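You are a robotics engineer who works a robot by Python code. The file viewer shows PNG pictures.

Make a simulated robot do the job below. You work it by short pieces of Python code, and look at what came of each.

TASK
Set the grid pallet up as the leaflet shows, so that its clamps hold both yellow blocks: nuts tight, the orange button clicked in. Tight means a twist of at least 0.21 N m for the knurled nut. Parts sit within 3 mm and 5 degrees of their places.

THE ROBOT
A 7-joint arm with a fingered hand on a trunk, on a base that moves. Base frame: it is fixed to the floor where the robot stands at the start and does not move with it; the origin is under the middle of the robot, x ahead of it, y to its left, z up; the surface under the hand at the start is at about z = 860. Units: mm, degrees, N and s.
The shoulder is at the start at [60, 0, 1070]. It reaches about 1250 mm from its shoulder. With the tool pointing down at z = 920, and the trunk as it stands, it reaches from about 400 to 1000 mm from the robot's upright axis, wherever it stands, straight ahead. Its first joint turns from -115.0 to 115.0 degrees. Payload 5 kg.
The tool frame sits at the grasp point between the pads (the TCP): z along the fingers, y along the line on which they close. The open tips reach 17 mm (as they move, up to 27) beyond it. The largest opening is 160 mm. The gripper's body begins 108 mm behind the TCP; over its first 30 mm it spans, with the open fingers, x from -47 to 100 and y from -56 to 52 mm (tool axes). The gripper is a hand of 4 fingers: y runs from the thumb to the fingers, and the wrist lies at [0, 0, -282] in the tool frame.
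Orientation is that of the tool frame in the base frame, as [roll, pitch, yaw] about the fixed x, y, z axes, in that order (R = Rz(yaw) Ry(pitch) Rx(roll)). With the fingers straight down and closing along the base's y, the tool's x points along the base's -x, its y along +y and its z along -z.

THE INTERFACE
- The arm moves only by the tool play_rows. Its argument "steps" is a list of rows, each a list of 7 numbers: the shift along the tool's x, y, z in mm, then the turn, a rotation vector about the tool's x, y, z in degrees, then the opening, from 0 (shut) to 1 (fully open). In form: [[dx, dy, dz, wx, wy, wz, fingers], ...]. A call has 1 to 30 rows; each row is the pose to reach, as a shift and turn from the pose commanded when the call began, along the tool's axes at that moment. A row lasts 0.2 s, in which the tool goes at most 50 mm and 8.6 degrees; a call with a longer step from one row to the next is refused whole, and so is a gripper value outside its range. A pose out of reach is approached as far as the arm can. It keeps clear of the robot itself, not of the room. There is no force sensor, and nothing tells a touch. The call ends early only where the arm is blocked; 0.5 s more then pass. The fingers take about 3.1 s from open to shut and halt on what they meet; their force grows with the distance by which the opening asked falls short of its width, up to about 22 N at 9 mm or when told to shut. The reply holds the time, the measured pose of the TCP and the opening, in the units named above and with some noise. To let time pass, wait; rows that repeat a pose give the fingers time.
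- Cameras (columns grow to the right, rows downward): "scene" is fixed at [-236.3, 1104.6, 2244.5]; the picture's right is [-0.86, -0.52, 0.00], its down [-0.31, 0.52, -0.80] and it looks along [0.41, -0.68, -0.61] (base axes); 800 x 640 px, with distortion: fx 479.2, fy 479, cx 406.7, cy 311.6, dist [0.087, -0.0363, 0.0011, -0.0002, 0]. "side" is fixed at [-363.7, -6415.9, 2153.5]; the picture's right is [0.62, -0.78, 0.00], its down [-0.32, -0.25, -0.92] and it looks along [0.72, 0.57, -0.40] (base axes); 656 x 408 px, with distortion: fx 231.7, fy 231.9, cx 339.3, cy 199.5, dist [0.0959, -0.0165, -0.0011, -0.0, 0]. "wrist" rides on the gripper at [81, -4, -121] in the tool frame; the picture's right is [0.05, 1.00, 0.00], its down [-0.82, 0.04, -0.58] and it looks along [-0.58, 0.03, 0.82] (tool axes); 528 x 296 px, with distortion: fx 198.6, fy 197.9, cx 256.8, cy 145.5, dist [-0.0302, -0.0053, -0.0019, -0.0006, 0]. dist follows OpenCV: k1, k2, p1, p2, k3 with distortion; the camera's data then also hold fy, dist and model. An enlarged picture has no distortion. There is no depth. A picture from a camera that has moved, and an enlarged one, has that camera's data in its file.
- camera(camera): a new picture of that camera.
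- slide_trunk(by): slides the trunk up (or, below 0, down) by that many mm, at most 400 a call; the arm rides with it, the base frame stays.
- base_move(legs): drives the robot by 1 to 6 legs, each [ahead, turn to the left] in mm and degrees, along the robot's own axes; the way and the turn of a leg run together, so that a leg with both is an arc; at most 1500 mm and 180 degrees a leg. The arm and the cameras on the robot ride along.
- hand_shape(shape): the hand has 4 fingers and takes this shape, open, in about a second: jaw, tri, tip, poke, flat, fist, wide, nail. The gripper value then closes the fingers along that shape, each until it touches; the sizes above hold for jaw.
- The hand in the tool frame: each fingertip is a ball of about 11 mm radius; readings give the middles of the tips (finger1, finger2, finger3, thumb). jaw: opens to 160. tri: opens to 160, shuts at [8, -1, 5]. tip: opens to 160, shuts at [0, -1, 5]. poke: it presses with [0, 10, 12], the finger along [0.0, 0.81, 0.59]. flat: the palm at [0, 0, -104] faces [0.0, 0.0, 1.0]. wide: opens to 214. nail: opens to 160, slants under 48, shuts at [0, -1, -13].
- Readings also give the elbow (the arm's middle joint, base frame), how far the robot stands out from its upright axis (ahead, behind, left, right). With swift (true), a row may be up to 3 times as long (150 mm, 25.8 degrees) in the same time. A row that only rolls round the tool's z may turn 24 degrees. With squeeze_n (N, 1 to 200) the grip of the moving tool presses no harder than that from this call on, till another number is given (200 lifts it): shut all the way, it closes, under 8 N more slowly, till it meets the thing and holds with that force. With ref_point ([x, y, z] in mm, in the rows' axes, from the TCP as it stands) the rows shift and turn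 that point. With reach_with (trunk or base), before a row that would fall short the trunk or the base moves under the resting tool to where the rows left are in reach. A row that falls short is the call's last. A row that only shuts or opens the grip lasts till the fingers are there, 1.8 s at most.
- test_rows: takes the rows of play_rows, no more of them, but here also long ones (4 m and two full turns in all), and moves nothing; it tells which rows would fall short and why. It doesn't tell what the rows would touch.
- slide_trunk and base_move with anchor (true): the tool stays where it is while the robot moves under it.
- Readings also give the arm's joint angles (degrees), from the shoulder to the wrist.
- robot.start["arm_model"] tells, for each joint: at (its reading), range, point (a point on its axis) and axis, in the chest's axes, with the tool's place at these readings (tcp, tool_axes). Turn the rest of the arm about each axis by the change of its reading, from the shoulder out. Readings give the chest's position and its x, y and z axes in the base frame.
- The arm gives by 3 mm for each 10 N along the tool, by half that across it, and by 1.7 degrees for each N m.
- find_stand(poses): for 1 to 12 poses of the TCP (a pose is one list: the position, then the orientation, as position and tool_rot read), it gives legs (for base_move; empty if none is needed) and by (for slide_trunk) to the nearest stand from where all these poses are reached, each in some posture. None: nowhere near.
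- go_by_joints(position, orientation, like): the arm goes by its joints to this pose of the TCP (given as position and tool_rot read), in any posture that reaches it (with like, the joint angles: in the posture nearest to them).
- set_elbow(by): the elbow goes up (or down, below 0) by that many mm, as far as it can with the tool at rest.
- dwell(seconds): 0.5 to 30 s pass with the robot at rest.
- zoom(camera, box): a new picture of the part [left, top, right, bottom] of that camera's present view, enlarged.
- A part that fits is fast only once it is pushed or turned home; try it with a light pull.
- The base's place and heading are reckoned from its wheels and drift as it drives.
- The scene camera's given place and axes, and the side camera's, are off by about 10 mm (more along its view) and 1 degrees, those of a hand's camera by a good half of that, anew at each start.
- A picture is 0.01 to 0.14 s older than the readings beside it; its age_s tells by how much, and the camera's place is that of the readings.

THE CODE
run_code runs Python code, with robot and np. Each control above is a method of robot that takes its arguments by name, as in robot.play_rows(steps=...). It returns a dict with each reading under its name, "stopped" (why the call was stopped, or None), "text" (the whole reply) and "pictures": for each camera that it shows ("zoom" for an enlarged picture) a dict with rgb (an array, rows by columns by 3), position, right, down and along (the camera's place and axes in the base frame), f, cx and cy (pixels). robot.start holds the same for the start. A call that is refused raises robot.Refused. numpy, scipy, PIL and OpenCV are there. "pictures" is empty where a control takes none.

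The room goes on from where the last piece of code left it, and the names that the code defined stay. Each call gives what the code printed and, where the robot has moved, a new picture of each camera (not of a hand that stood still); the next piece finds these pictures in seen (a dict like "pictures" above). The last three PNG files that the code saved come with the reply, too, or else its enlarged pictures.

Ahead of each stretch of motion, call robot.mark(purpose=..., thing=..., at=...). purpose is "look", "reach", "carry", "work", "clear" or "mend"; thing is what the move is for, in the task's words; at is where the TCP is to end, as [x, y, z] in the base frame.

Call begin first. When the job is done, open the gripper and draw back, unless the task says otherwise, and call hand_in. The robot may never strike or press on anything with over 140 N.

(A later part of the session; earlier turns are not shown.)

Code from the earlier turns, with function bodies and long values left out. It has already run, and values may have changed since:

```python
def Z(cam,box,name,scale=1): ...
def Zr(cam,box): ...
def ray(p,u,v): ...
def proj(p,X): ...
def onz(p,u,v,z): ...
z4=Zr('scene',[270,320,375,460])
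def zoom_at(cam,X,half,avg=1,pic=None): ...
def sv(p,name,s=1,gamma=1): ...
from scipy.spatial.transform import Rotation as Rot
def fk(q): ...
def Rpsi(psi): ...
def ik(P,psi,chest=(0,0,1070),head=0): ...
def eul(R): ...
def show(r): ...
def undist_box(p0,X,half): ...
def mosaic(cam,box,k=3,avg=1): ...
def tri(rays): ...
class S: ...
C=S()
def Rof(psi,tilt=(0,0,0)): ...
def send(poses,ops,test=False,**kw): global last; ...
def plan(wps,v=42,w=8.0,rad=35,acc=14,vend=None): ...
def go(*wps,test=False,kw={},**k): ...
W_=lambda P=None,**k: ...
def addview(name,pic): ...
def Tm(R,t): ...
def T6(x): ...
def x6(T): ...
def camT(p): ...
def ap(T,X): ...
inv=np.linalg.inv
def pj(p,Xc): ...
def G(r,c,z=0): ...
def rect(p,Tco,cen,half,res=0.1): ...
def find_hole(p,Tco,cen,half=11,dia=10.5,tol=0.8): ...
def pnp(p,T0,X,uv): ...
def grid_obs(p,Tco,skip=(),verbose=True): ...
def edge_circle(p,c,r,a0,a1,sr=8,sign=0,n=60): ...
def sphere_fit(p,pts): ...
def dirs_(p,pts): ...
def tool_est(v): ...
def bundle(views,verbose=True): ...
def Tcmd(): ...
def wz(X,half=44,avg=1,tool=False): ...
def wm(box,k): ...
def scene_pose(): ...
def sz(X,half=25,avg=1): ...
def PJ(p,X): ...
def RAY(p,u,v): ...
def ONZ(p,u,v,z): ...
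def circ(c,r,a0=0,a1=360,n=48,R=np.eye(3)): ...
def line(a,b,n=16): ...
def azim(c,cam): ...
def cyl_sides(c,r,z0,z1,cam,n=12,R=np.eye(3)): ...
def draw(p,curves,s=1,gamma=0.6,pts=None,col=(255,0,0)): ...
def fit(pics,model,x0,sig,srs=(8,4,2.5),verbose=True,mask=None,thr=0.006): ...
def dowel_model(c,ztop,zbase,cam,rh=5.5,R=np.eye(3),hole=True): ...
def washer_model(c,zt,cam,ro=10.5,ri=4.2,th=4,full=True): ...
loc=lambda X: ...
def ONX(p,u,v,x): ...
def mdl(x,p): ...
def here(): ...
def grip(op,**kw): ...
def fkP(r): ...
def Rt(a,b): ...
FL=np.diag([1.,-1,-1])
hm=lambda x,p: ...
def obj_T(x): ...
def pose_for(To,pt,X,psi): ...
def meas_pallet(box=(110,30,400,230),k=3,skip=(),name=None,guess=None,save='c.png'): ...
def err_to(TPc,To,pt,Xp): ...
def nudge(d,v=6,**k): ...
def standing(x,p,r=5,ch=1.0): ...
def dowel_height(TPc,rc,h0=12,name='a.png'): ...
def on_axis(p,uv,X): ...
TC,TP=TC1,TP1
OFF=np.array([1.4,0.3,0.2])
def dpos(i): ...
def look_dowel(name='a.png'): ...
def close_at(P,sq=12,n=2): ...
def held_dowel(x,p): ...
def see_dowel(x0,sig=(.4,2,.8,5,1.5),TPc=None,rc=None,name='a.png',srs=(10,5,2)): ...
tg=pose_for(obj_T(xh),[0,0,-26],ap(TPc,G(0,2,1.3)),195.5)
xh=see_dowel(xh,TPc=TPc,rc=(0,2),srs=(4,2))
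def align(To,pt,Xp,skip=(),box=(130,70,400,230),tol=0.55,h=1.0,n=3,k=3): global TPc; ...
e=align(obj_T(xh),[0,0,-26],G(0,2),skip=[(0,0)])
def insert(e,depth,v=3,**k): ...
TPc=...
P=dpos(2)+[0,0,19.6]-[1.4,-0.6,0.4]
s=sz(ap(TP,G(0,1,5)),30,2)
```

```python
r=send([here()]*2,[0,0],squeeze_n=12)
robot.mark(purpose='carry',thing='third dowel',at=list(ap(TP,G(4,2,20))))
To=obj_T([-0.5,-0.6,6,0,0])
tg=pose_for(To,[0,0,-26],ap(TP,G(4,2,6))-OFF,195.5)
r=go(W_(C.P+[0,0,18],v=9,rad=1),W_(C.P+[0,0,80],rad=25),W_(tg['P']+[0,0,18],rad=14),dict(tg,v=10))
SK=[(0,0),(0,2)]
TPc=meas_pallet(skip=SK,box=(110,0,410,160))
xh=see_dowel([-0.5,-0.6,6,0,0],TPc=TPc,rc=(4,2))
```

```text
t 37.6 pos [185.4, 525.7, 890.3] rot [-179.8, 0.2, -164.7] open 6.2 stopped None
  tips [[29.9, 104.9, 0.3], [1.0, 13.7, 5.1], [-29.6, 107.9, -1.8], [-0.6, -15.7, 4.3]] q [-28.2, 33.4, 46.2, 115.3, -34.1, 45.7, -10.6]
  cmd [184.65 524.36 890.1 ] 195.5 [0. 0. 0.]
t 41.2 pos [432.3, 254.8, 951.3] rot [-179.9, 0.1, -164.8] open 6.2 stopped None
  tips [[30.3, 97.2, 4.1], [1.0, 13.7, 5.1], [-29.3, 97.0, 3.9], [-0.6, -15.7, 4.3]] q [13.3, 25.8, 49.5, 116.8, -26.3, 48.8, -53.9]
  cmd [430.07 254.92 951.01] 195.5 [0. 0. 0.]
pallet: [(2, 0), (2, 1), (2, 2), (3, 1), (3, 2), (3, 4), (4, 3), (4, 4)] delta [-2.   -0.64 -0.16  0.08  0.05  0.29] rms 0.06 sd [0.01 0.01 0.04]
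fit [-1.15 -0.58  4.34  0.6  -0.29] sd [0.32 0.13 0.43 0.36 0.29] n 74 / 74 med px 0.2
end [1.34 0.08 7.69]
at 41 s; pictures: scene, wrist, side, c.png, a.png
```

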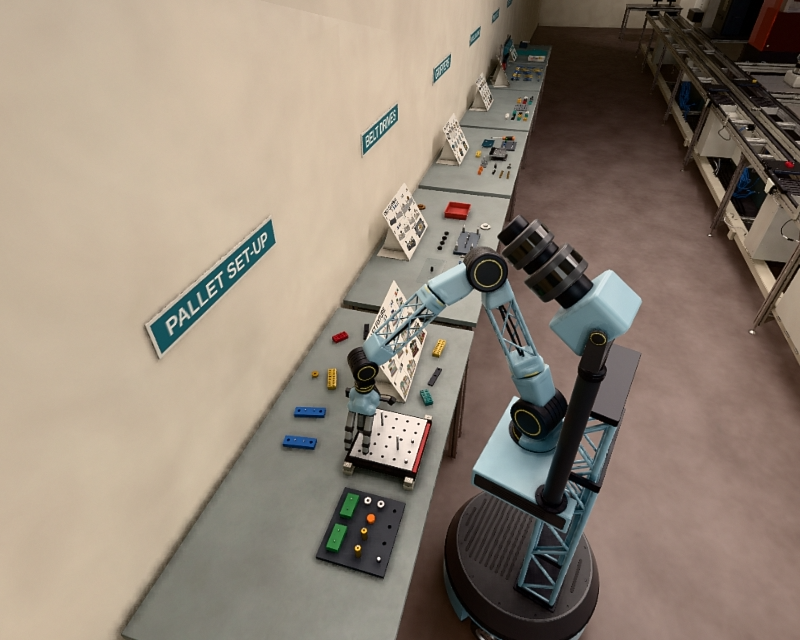

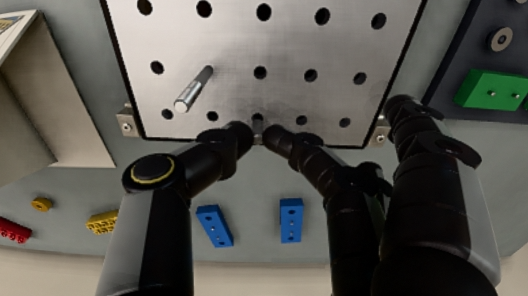

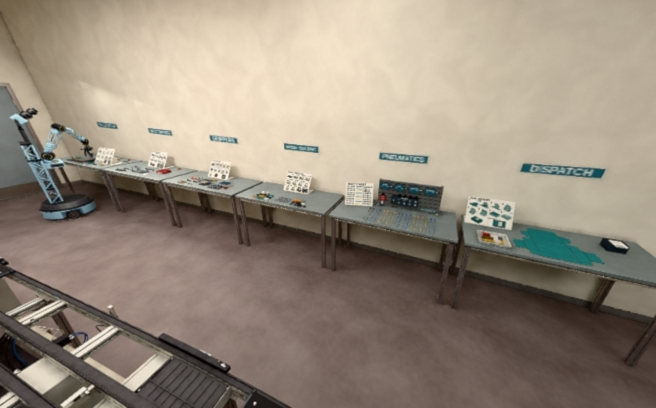

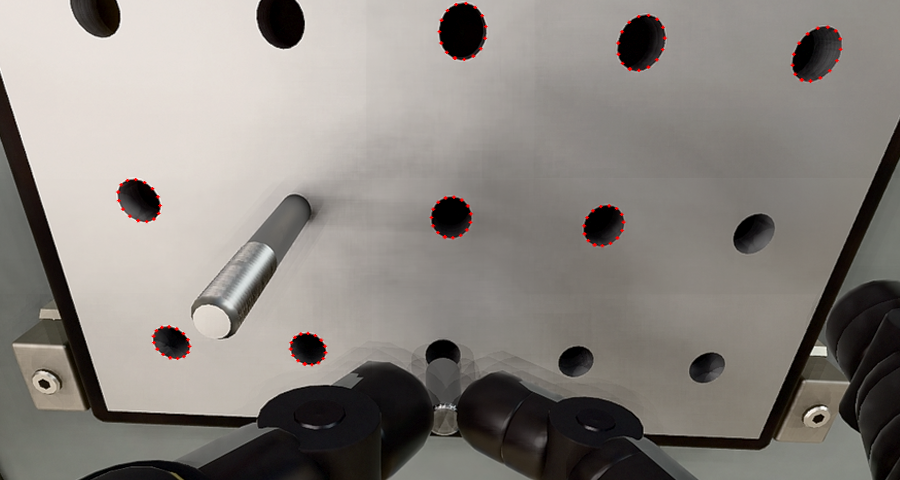

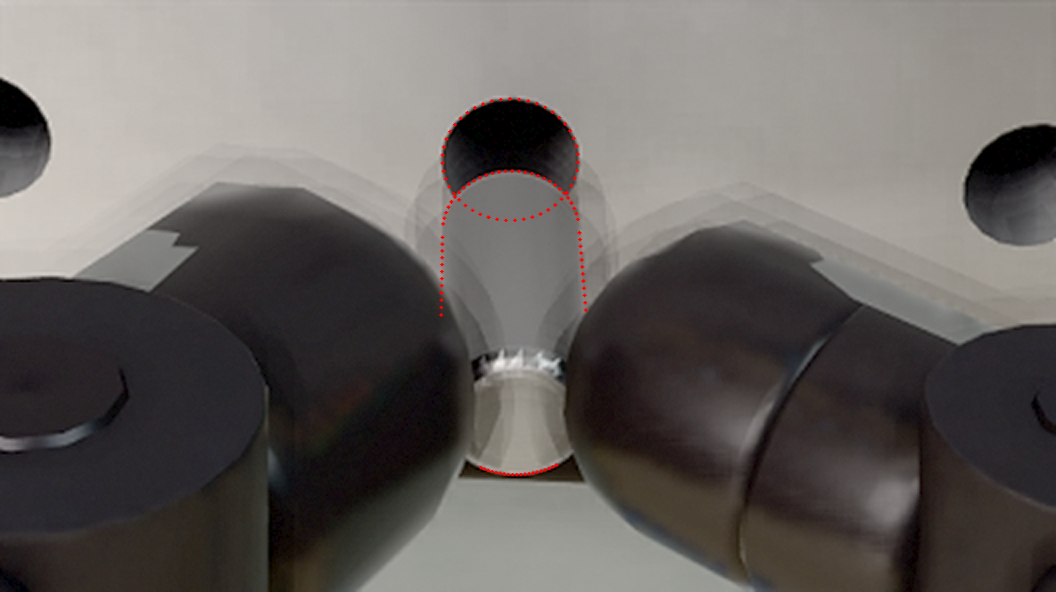

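```python
def fixT(p,TPc): 
    p=dict(p);p['T']=TP@inv(TPc)@p['T'];return p
BL=[fixT(wz(X,44,2),TPc) for X in ([689,260,872],[631,381,872])]
e=align(obj_T(xh),[0,0,-26],G(4,2),skip=SK,box=(130,0,400,130),h=1.2,tol=0.6)
def check_dowel(rc,box):
    global TPc
    TPc=meas_pallet(skip=SK,box=box,save=None)
    wa=wz([0,0,18],44,2,tool=True);wt=dict(wa,T=TC)
    sv(draw(wa,[circ(ap(TPc,G(*rc)),5.15)]+[ap(Tcmd(),c) for c in held_dowel(xh,wt)],2),'a.png')
    print('end',err_to(TPc,obj_T(xh),[0,0,-26],G(*rc)))
if np.hypot(*e[:2])<0.7:
    robot.mark(purpose='work',thing='third dowel',at=list(C.P-[0,0,12]))
    insert(e,10.2); check_dowel((4,2),(130,0,400,130))
sv(np.hstack([p['rgb'] for p in BL]),'b.png',1.5,0.7)
```

```text
err [1.34 0.08 7.69]
t 42.0 pos [430.8, 255.4, 944.2] rot [-179.8, 0.1, -164.8] open 6.2 stopped None
  tips [[30.3, 97.2, 4.1], [1.0, 13.7, 5.1], [-29.3, 97.0, 3.9], [-0.6, -15.7, 4.3]] q [13.0, 26.1, 49.1, 117.3, -26.9, 48.0, -53.5]
  cmd [428.8  254.48 944.53] 195.5 [0. 0. 0.]
pallet: [(2, 1), (2, 2), (3, 1), (3, 2), (3, 4), (4, 3), (4, 4)] delta [-1.83  0.06  0.15  0.08  0.15  0.25] rms 0.07 sd [0.01 0.02 0.07]
err [-0.17 -0.64  1.04]
t 42.5 pos [429.9, 256.3, 943.9] rot [-179.8, 0.1, -164.8] open 6.2 stopped None
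  tips [[30.3, 97.2, 4.1], [1.0, 13.7, 5.1], [-29.3, 97.0, 3.9], [-0.6, -15.7, 4.3]] q [12.9, 26.1, 49.1, 117.4, -26.9, 48.0, -53.3]
  cmd [428.79 255.15 944.53] 195.5 [0. 0. 0.]
pallet: [(2, 1), (2, 2), (3, 1), (3, 2), (3, 4), (4, 3), (4, 4)] delta [-1.47 -0.11  0.5   0.04  0.16  0.24] rms 0.07 sd [0.01 0.02 0.07]
err [-0.35  0.18  0.7 ]
t 43.7 pos [430.9, 255.0, 932.5] rot [-179.9, 0.1, -164.8] open 6.3 stopped None
  tips [[30.3, 97.2, 4.1], [1.0, 13.7, 5.1], [-29.3, 97.0, 3.9], [-0.6, -15.7, 4.3]] q [12.1, 27.0, 48.3, 117.7, -27.8, 47.0, -52.6]
  cmd [429.17 255.07 933.63] 195.5 [0. 0. 0.]
pallet: [(2, 1), (2, 2), (3, 1), (3, 2), (3, 4)] delta [-1.27 -0.35  0.63 -0.03  0.54  0.25] rms 0.08 sd [0.01 0.01 0.07]
end [-0.11  0.23 -9.8 ]
at 44 s; pictures: scene, wrist, side, a.png, b.png
```

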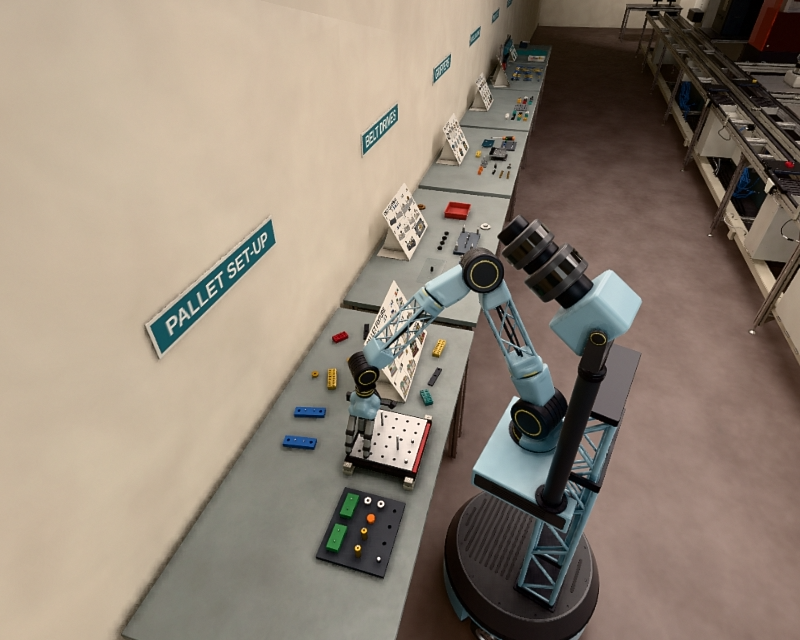

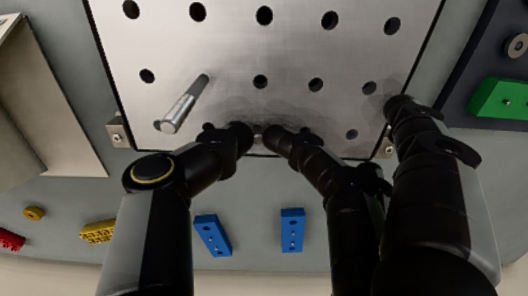

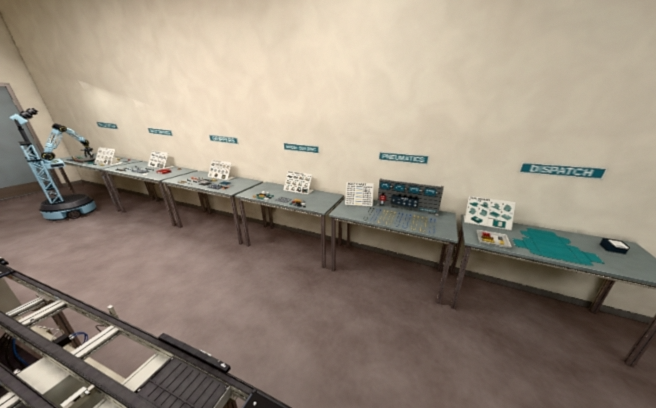

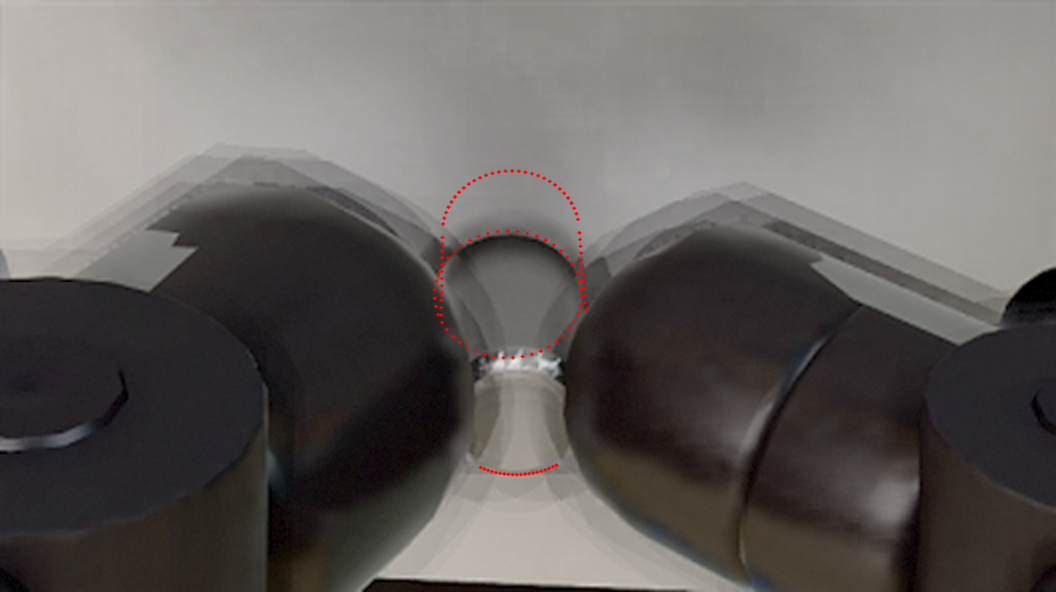

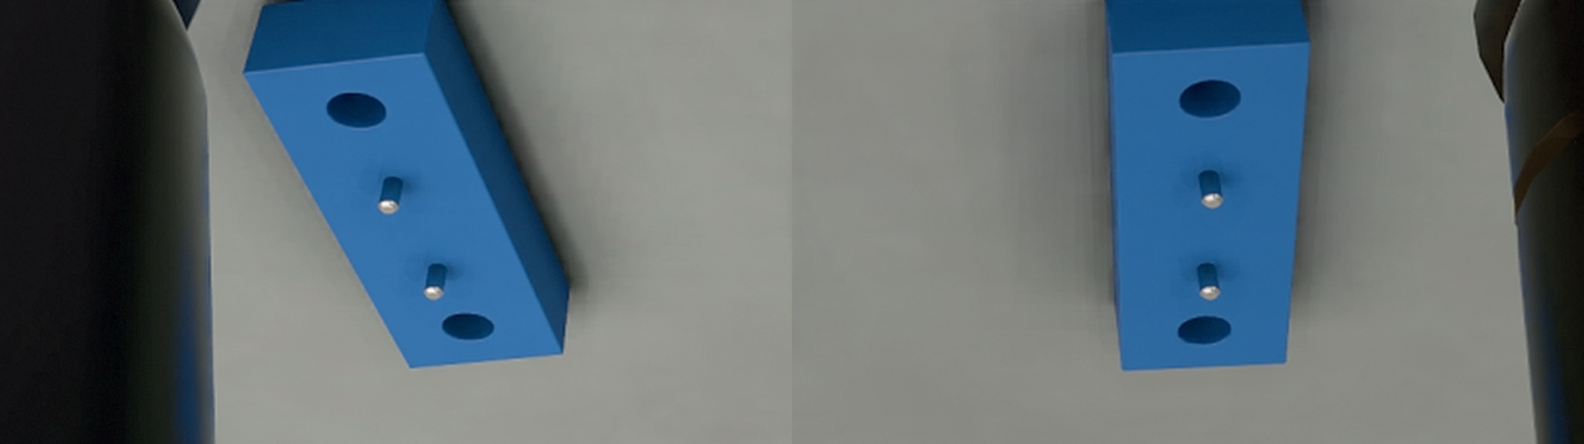

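```python
robot.mark(purpose='clear',thing='third dowel',at=list(C.P+[0,0,30]))
r=grip(22/160)
dowel_height(TPc,(4,2),14,name='b.png')
robot.mark(purpose='reach',thing='fourth dowel',at=list(dpos(3)+[0,0,19.6]))
P=dpos(3)+[0,0,19.8]-[1.2,-0.6,0.4]
r=go(W_(C.P+[0,0,36],rad=14),W_(P+[0,0,72],rad=25),W_(P+[0,0,12],rad=1),W_(P,v=10))
x=look_dowel()
```

```text
t 45.4 pos [431.1, 254.8, 932.8] rot [-179.9, 0.1, -164.8] open 21.3 stopped None
  tips [[31.0, 120.7, -10.8], [0.4, 21.6, 6.9], [-30.2, 124.3, -13.2], [0.2, -23.8, 4.1]] q [12.2, 27.0, 48.3, 117.7, -27.8, 47.0, -52.6]
  cmd [429.17 255.07 933.63] 195.5 [0. 0. 0.]
fit [431.01 254.49 927.03] sd [0.05 0.04 0.12] n 46 / 46 med px 1.17
top in pallet frame [ 0.01  0.01 13.94]
t 49.0 pos [172.5, 573.9, 890.9] rot [-179.8, 0.1, -164.8] open 22.1 stopped None
  tips [[29.4, 125.4, -14.5], [0.2, 21.4, 6.5], [-29.4, 125.2, -15.2], [0.2, -23.8, 4.1]] q [-28.0, 40.7, 53.6, 109.3, -41.9, 52.1, -2.6]
  cmd [171.47 572.53 890.3 ] 195.5 [0. 0. 0.]
fit [172.24 571.67 870.7 ] sd [0.04 0.03 0.01] n 64 / 64 med px 0.46
dowel foot in tool [-0.51 -1.03 19.6 ]
at 49 s; pictures: scene, wrist, side, b.png, a.png
```

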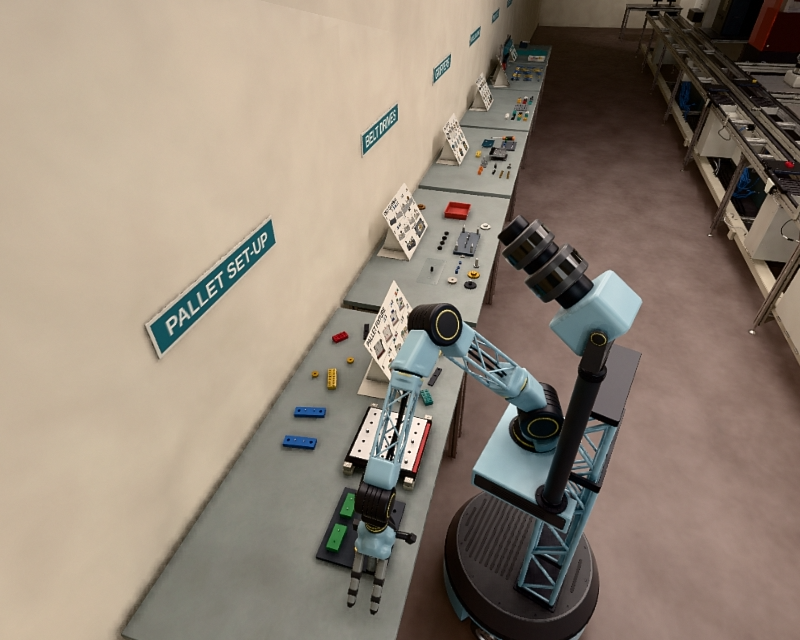

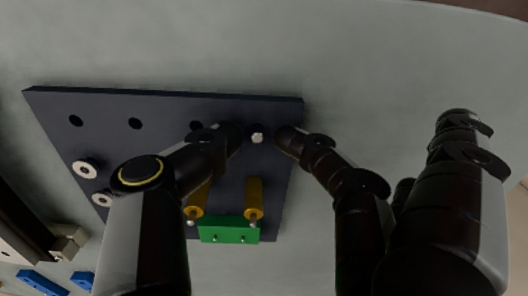

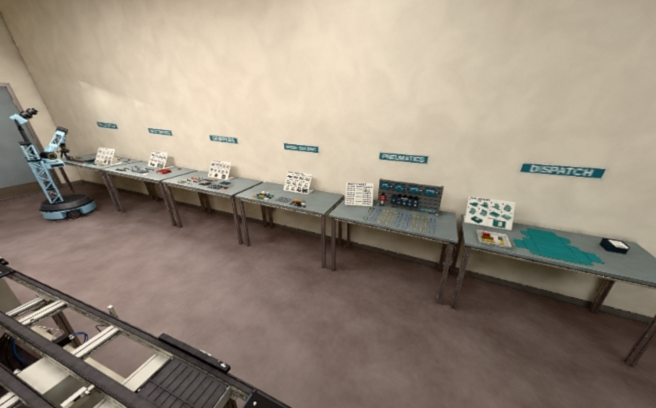

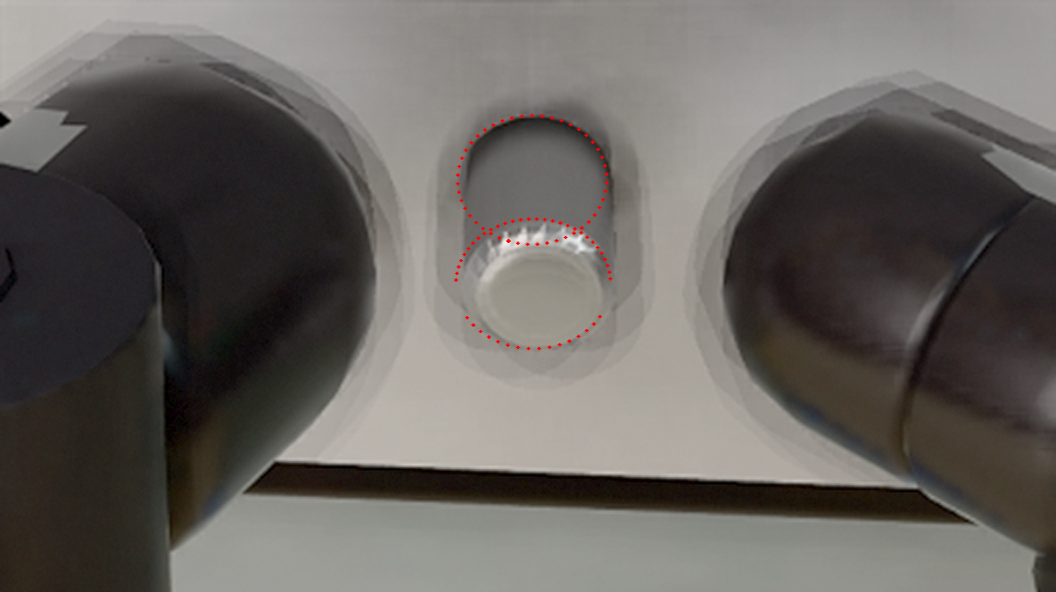

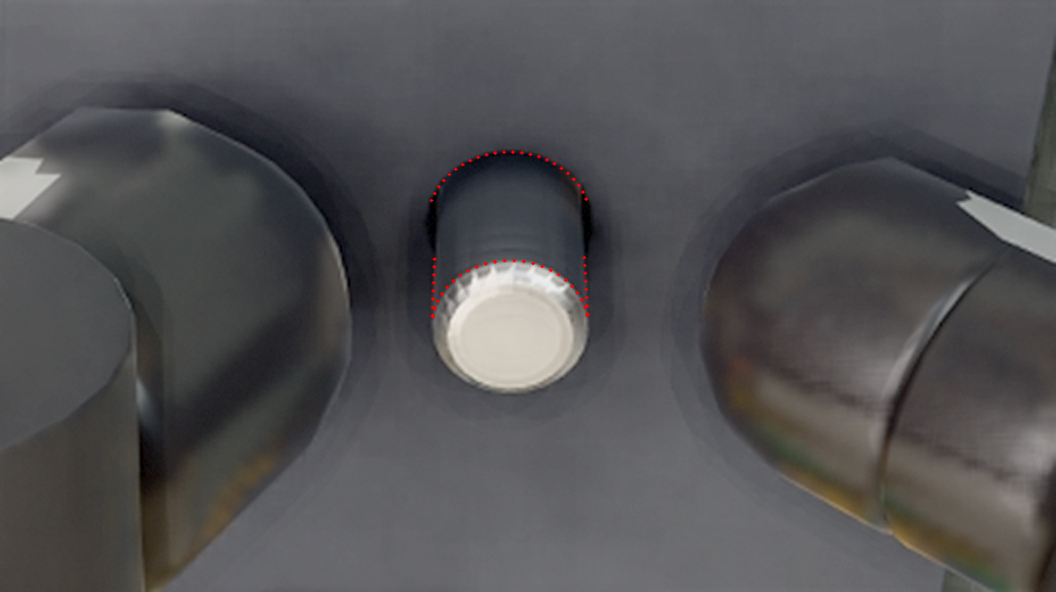

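```python
r=send([here()]*2,[0,0],squeeze_n=12)
robot.mark(purpose='carry',thing='fourth dowel',at=list(ap(TP,G(4,4,20))))
To=obj_T([-0.8,-0.6,4.8,0,0])
tg=pose_for(To,[0,0,-26],ap(TP,G(4,4,4))-[1.8,0.6,0],195.5)
r=go(W_(C.P+[0,0,18],v=9,rad=1),W_(C.P+[0,0,80],rad=25),W_(ap(TP,[82,40,56]),rad=60),W_(tg['P']+[0,0,19],rad=12),dict(tg,v=10))
SK=[(0,0),(0,2),(4,2)]
TPc=meas_pallet(skip=SK,box=(220,0,440,140))
xh=see_dowel([-0.8,-0.6,4.8,0,0],TPc=TPc,rc=(4,4))
```

```text
t 49.9 pos [173.0, 573.4, 891.4] rot [-179.9, 0.1, -164.8] open 3.8 stopped None
  tips [[29.4, 125.4, -14.5], [0.7, 14.1, 7.8], [-29.4, 125.2, -15.2], [0.4, -16.2, 5.2]] q [-28.0, 40.6, 53.6, 109.3, -41.9, 52.1, -2.6]
  cmd [171.47 572.53 890.3 ] 195.5 [0. 0. 0.]
t 54.3 pos [451.9, 177.4, 947.0] rot [-179.9, 0.1, -164.8] open 8.5 stopped None
  tips [[30.1, 95.4, 4.1], [0.8, 12.1, 5.7], [-30.1, 95.7, 5.9], [0.2, -16.8, 2.9]] q [25.2, 26.4, 53.8, 118.7, -28.8, 48.6, -59.7]
  cmd [450.78 177.45 948.01] 195.5 [0. 0. 0.]
pallet: [(2, 2), (2, 3), (2, 4), (3, 4), (4, 3)] delta [-1.55  0.43  0.67  0.07  0.19  0.26] rms 0.07 sd [0.02 0.02 0.04]
fit [-1.09  1.03  3.73  5.39  1.94] sd [0.32 0.24 0.43 0.63 0.33] n 74 / 74 med px 0.37
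end [-1.31 -1.68  4.89]
at 54 s; pictures: scene, wrist, side, c.png, a.png
```

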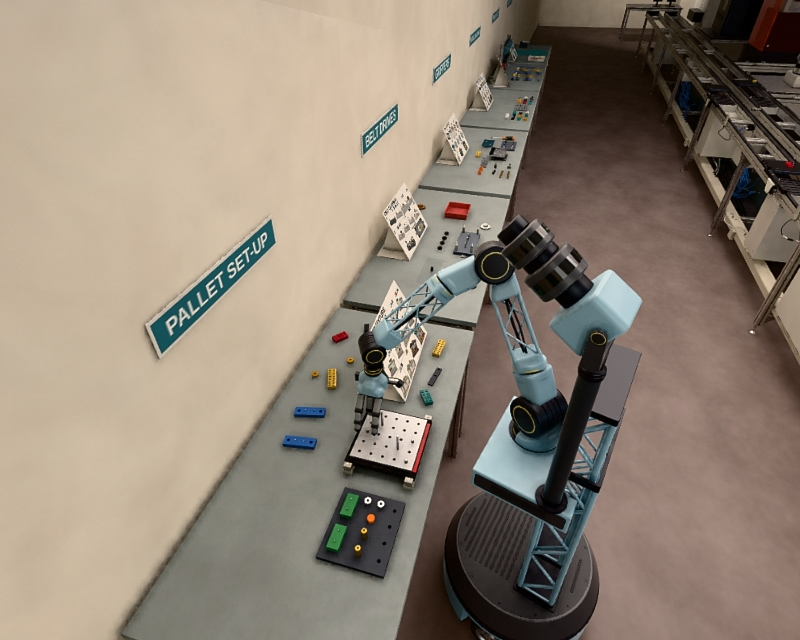

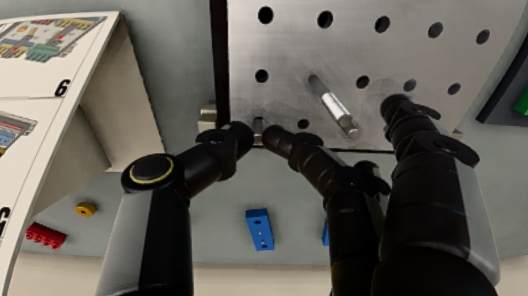

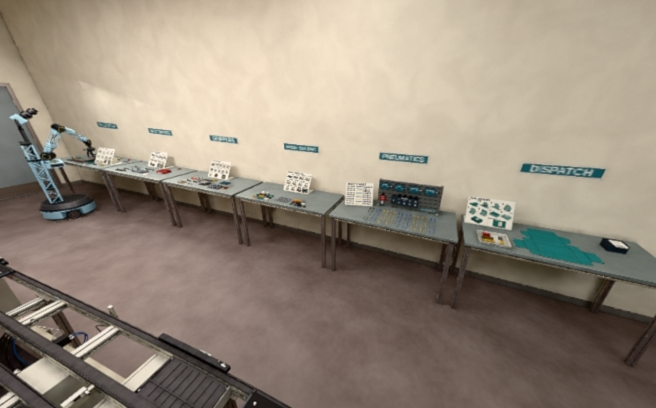

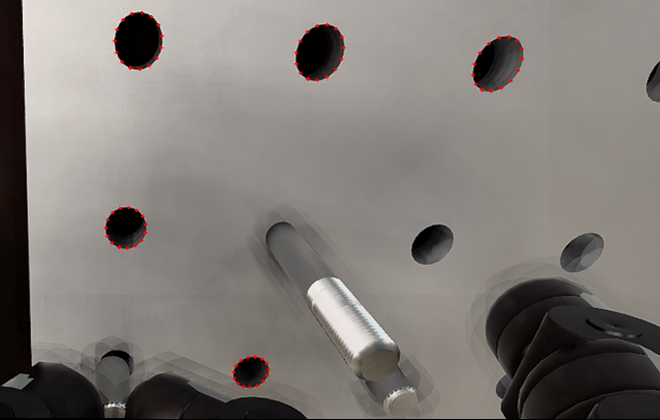

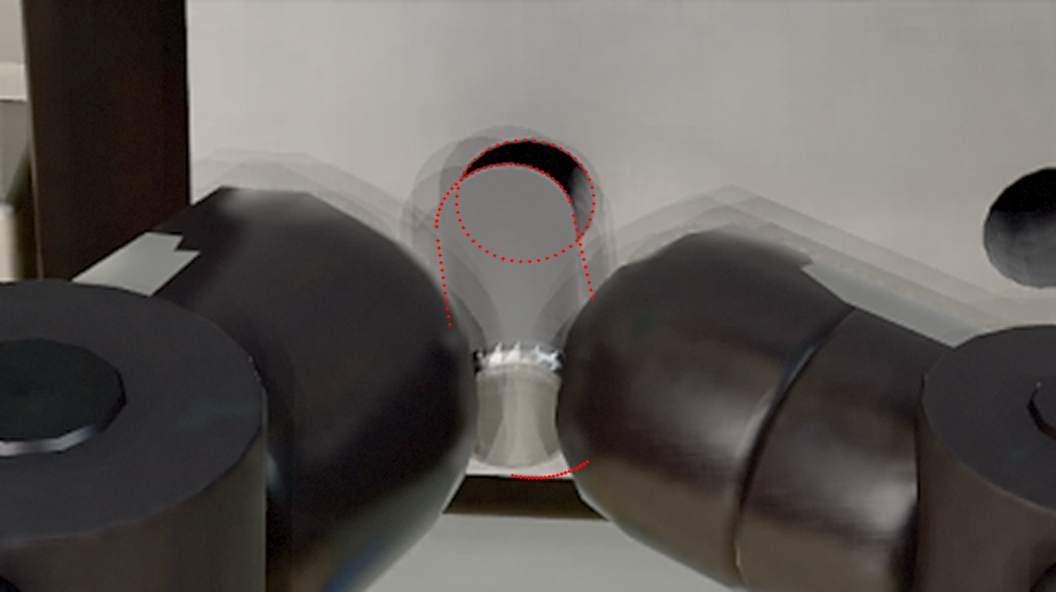

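```python
xh=see_dowel([-0.8,-0.6,5.0,1.5,0],sig=(.4,.3,.8,3,1.5),TPc=TPc,rc=(4,4),srs=(3,2))
```

```text
fit [-0.93 -0.7   4.7   1.02  0.14] sd [0.32 0.14 0.44 0.35 0.3 ] n 74 / 74 med px 0.3
end [-0.66 -1.43  3.8 ]
at 54 s; pictures: a.png
```

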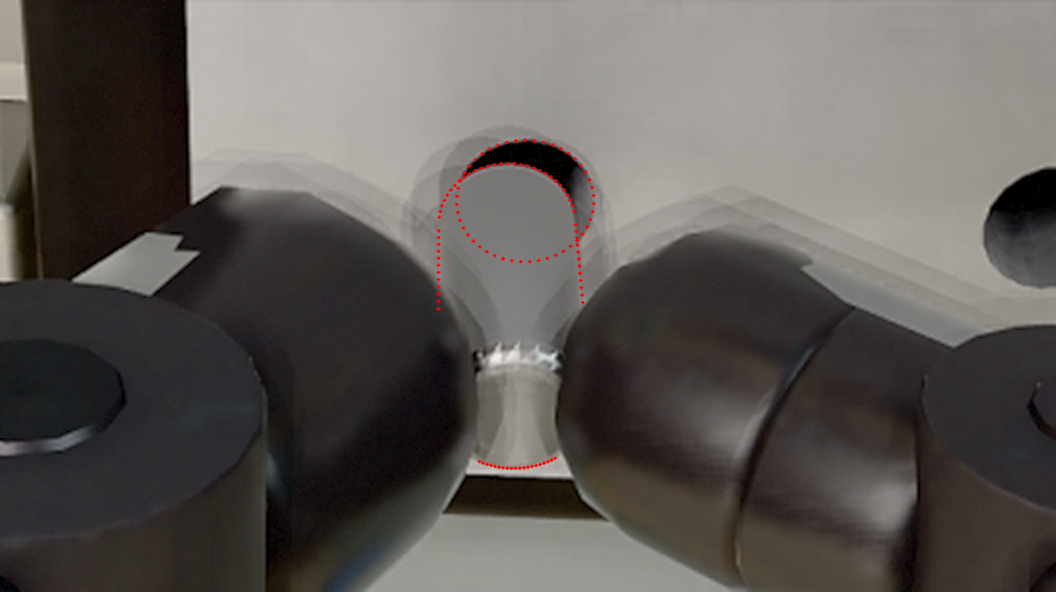

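```python
e=align(obj_T(xh),[0,0,-26],G(4,4),skip=SK,box=(220,0,400,140),h=1.2,tol=0.65)
if np.hypot(*e[:2])<0.7:
    robot.mark(purpose='work',thing='fourth dowel',at=list(C.P-[0,0,12]))
    insert(e,10.5); check_dowel((4,4),(220,0,400,140))
```

```text
err [-0.66 -1.43  3.8 ]
t 55.0 pos [451.5, 178.8, 946.1] rot [-179.9, 0.1, -164.8] open 8.5 stopped None
  tips [[30.1, 95.4, 4.1], [0.8, 12.1, 5.7], [-30.1, 95.7, 5.9], [0.2, -16.8, 2.9]] q [24.8, 26.7, 53.5, 118.7, -29.1, 48.4, -59.4]
  cmd [451.03 179.01 945.42] 195.5 [0. 0. 0.]
pallet: [(2, 2), (2, 3), (2, 4), (3, 4), (4, 3)] delta [-1.87 -0.2   0.32 -0.02  0.13  0.28] rms 0.09 sd [0.02 0.02 0.04]
err [0.32 0.59 1.33]
t 55.4 pos [453.3, 177.2, 945.3] rot [-179.9, 0.1, -164.8] open 8.5 stopped None
  tips [[30.1, 95.4, 4.1], [0.8, 12.1, 5.7], [-30.1, 95.7, 5.9], [0.2, -16.8, 2.9]] q [25.0, 26.6, 53.5, 118.8, -29.1, 48.3, -59.5]
  cmd [450.88 178.36 945.29] 195.5 [0. 0. 0.]
pallet: [(2, 3), (2, 4), (3, 4), (4, 3)] delta [-1.89  0.08  0.33  0.16  0.22  0.26] rms 0.02 sd [0.02 0.02 0.14]
err [ 0.03 -0.24  1.59]
t 56.7 pos [452.8, 178.3, 932.8] rot [-179.8, 0.1, -164.8] open 8.5 stopped None
  tips [[30.1, 95.4, 4.1], [0.8, 12.1, 5.7], [-30.1, 95.7, 5.9], [0.2, -16.8, 2.9]] q [24.0, 27.6, 52.4, 119.2, -30.2, 47.2, -58.5]
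  cmd [450.78 178.58 933.21] 195.5 [0. 0. 0.]
pallet: [(2, 3), (2, 4), (3, 4)] delta [-1.87  0.52 -0.15  0.11  0.24  0.25] rms 0.03 sd [0.03 0.02 0.19]
end [  0.04  -0.47 -10.06]
at 57 s; pictures: scene, wrist, side, a.png
```

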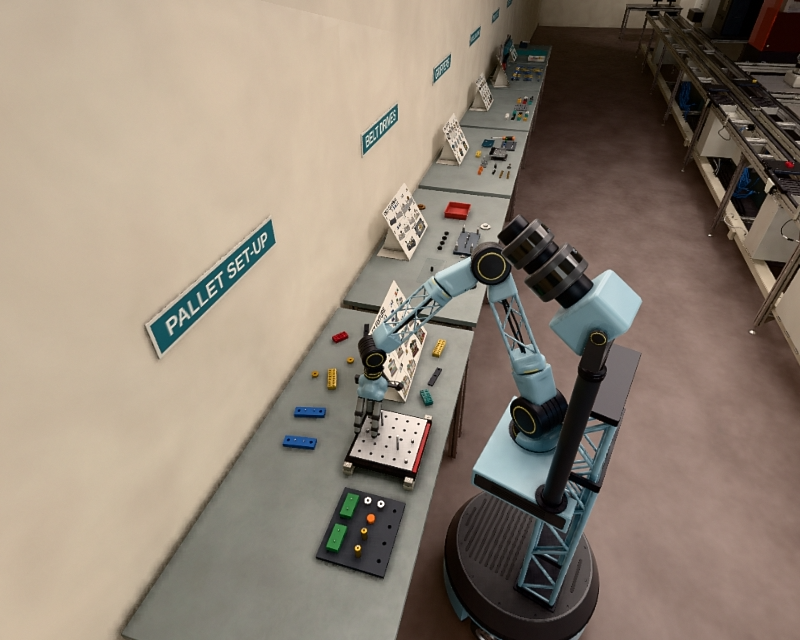

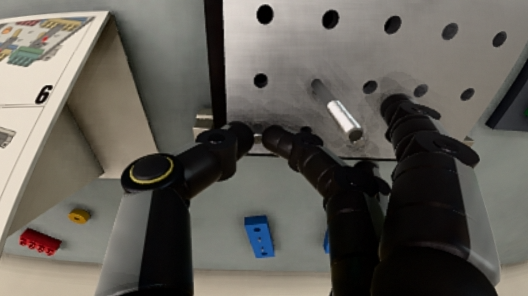

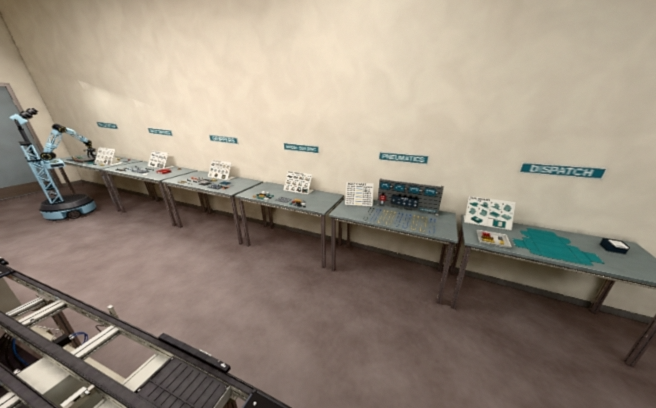

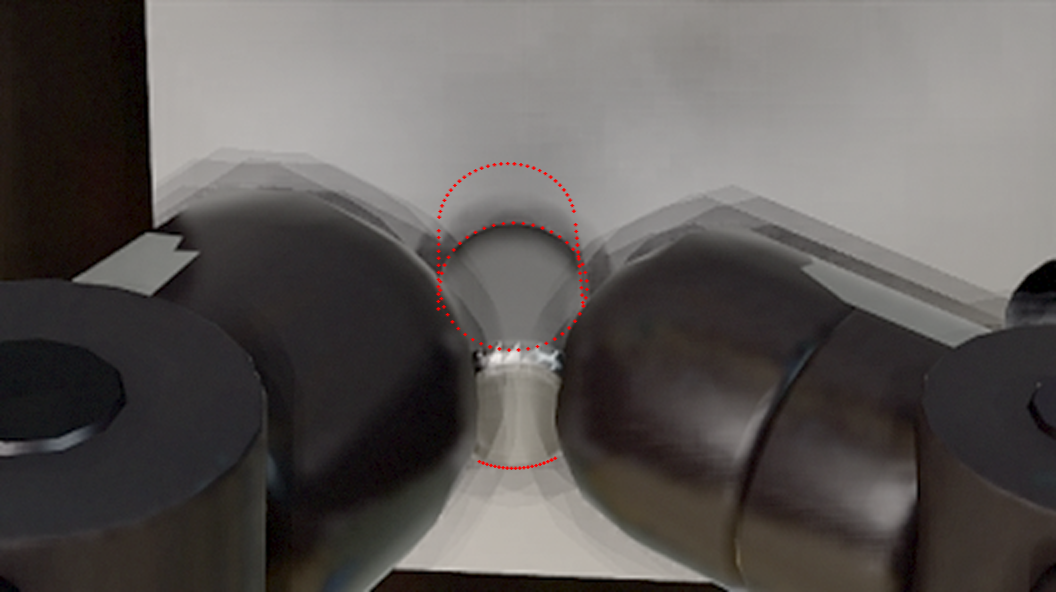

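```python
def Rz(a): return Rot.from_euler('z',a,degrees=True).as_matrix()
def box_edges(T,L,Wd,H,cam,bottom=True,vert=True,n=14,trim=1.5):
    """box with origin at the middle of its underside, x along its length; edges seen from cam"""
    c=ap(inv(T),cam);out=[];hx,hy=L/2,Wd/2
    faces={'+x':c[0]>hx,'-x':c[0]<-hx,'+y':c[1]>hy,'-y':c[1]<-hy}
    for s in (1,-1):
        out.append(line([-hx+trim,s*hy,H],[hx-trim,s*hy,H],2*n));out.append(line([s*hx,-hy+trim,H],[s*hx,hy-trim,H],n))
    return out,faces
def box_model(T,L,Wd,H,cam,vis=None,bottom=True,n=12,trim=1.5):
    c=ap(inv(T),cam);hx,hy=L/2,Wd/2;out=[]
    if vis is None: vis={('x',1):c[0]>hx+3,('x',-1):c[0]<-hx-3,('y',1):c[1]>hy+3,('y',-1):c[1]<-hy-3}
    for s in (1,-1):
        out.append(line([-hx+trim,s*hy,H],[hx-trim,s*hy,H],2*n));out.append(line([s*hx,-hy+trim,H],[s*hx,hy-trim,H],n))
        if bottom and vis[('y',s)]: out.append(line([-hx+trim,s*hy,0],[hx-trim,s*hy,0],2*n))
        if bottom and vis[('x',s)]: out.append(line([s*hx,-hy+trim,0],[s*hx,hy-trim,0],n))
    for s in (1,-1):
        for t in (1,-1):
            if vis[('x',s)] or vis[('y',t)]: out.append(line([s*hx,t*hy,1],[s*hx,t*hy,H-1],6))
    return [ap(T,o) for o in out],vis
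def boxm(T,L,Wd,H,p,key='vis',**k):
    cs,vis=box_model(T,L,Wd,H,p['T'][:3,3],p.get(key),**k);p[key]=vis;return cs
TS=scene_pose()
ZT=858.9
def blue(x,p):
    T=Tm(Rz(x[3]),x[:3]);return boxm(T,x[4],x[5],x[6],p)+[ap(T,circ([s*40,0,x[6]],x[7],n=24)) for s in (1,-1)]
XB=[];ims=[]
for i,(g,a) in enumerate((([689,254],28),([631,376],18))):
    s=sz([g[0],g[1],868],25,2);z4['T']=TS
    c=ONZ(z4,*[(341,415),(296,551)][i],875)
    for p in (s,BL[i]): p.pop('vis',None)
    x=fit([s],blue,[c[0],c[1],ZT,a,112,36,16,5.2],[5,5,.01,5,3,2,2,.3],srs=(14,8,4,2))
    x=fit([s,BL[i]],blue,x,[5,5,2,5,3,2,2,.3],srs=(8,4,2));XB.append(x)
    ims.append(np.hstack([draw(s,blue(x,s))[150:446],draw(BL[i],blue(x,BL[i]))]))
sv(np.vstack(ims),'a.png',1.2)
for uv in ((0,635),(160,400),(320,160)): print('wall',ap(inv(TP),ONZ(z4,*uv,ZT)))
print([ap(inv(TP),x[:3]) for x in XB])
```

```text
23 holes, rms px 0.02 dia 10.27
fit [687.28 262.9  858.9   28.31 109.81  35.74  15.54   5.6 ] sd [0.07 0.06 0.01 0.06 0.08 0.1  0.11 0.04] n 174 / 174 med px 0.25
fit [686.86 263.23 859.43  28.31 109.76  35.33  15.93   5.6 ] sd [0.06 0.04 0.13 0.05 0.08 0.09 0.12 0.04] n 332 / 348 med px 0.46
fit [629.21 383.41 858.9   23.55 109.76  35.7   15.57   5.6 ] sd [0.06 0.05 0.01 0.05 0.08 0.08 0.1  0.04] n 174 / 174 med px 0.21
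fit [629.08 383.52 859.18  23.55 109.72  35.82  15.63   5.61] sd [0.04 0.03 0.1  0.04 0.08 0.06 0.1  0.04] n 330 / 348 med px 0.32
wall [488.93 189.32 -54.31]
wall [485.53 -46.9  -54.31]
wall [ 484.2  -347.69  -54.31]
[array([327.72, -60.  , -53.79]), array([304.23,  71.36, -54.03])]
at 57 s; pictures: a.png
```

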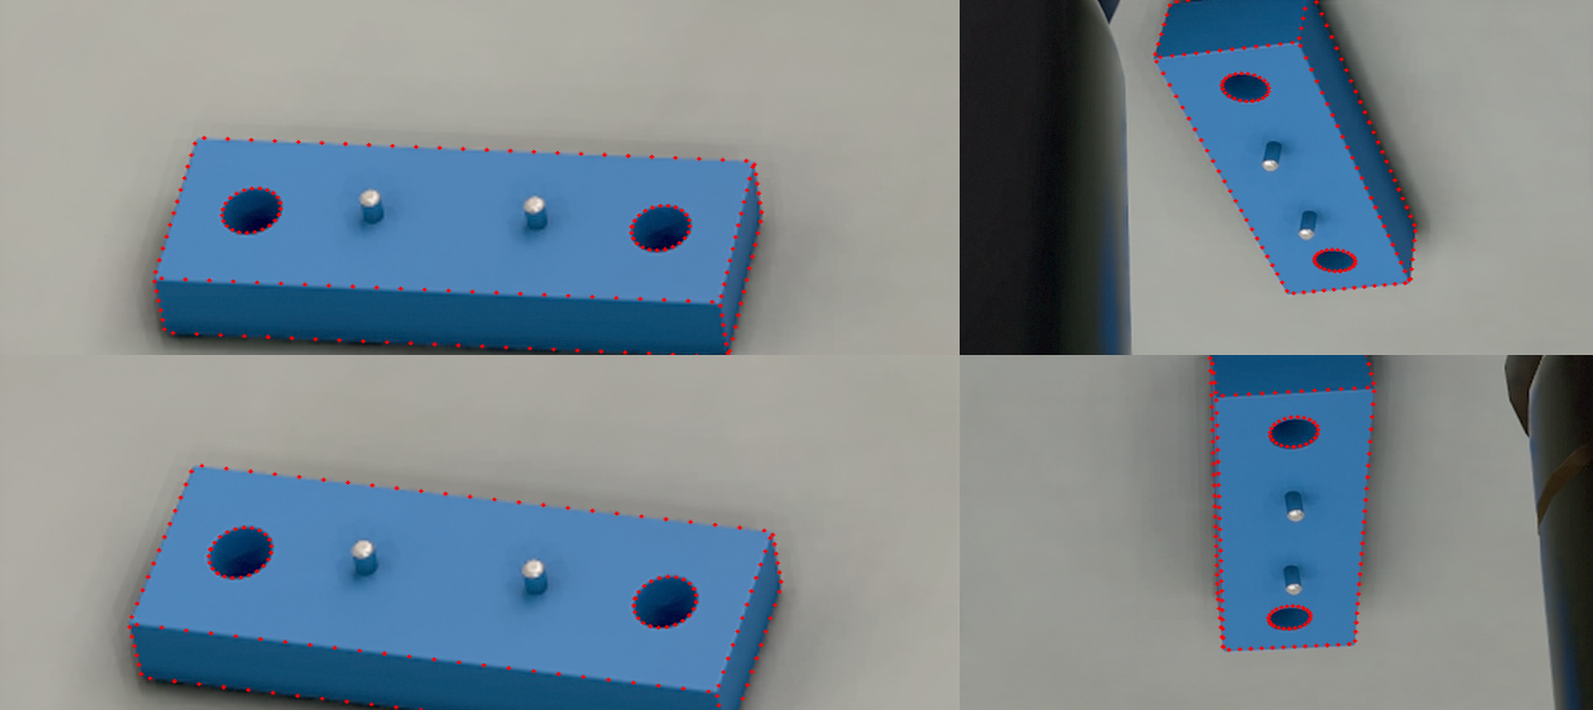

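```python
robot.mark(purpose='clear',thing='fourth dowel',at=list(C.P+[0,0,30]))
r=grip(22/160)
dowel_height(TPc,(4,4),14,name='b.png')
x=XB[0];P=np.array([x[0],x[1],ZT+20.5])-[1.0,0.3,0];psi=x[3]+90
robot.mark(purpose='reach',thing='first blue plate',at=list(P))
r=go(W_(C.P+[0,0,34],rad=14),W_(ap(TP,[150,-55,52]),psi=180,op=126/160,rad=40),W_(P+[0,0,70],psi=psi,rad=25),W_(P+[0,0,14],rad=1,v=25),W_(P,v=9))
mb=wm([120,80,400,200],3)
blue2=lambda x,p:blue(np.r_[x,110,36,16,5.6],p)
def ends_mask(p,Q): return np.ones(len(Q),bool)
xb_=fit([mb],blue2,[x[0]-1,x[1]-.3,ZT,x[3]],[2,2,1,1],srs=(8,4,2))
print('in tool',x6(inv(Tcmd())@Tm(Rz(xb_[3]),xb_[:3])))
sv(draw(mb,blue2(xb_,mb),1.5),'a.png')
```

```text
t 58.2 pos [452.7, 178.4, 933.0] rot [-179.9, 0.1, -164.8] open 22.6 stopped None
  tips [[30.0, 122.7, -13.6], [0.0, 20.8, 6.1], [-29.7, 120.6, -10.8], [-0.5, -23.6, 3.8]] q [24.0, 27.6, 52.5, 119.2, -30.2, 47.2, -58.5]
  cmd [450.78 178.58 933.21] 195.5 [0. 0. 0.]
fit [451.88 178.11 928.31] sd [0.05 0.04 0.11] n 46 / 46 med px 0.98
top in pallet frame [-0.01 -0.   15.74]
t 61.9 pos [686.5, 261.0, 887.1] rot [-177.8, 0.0, 118.0] open 125.1 stopped None
  tips [[30.4, 124.1, -14.7], [-0.1, 73.5, 6.2], [-29.1, 125.0, -14.8], [-0.1, -79.7, 3.0]] q [-3.4, 49.3, 27.1, 76.4, -23.3, 62.0, 6.1]
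  cmd [685.86 262.93 879.4 ] 118.31 [0. 0. 0.]
fit [685.2  264.14 859.75  27.93] sd [0.22 0.33 0.39 0.5 ] n 27 / 156 med px 0.35
in tool [  1.38  -0.01  19.65 126.86 127.7    0.  ]
at 62 s; pictures: scene, wrist, side, b.png, a.png
```

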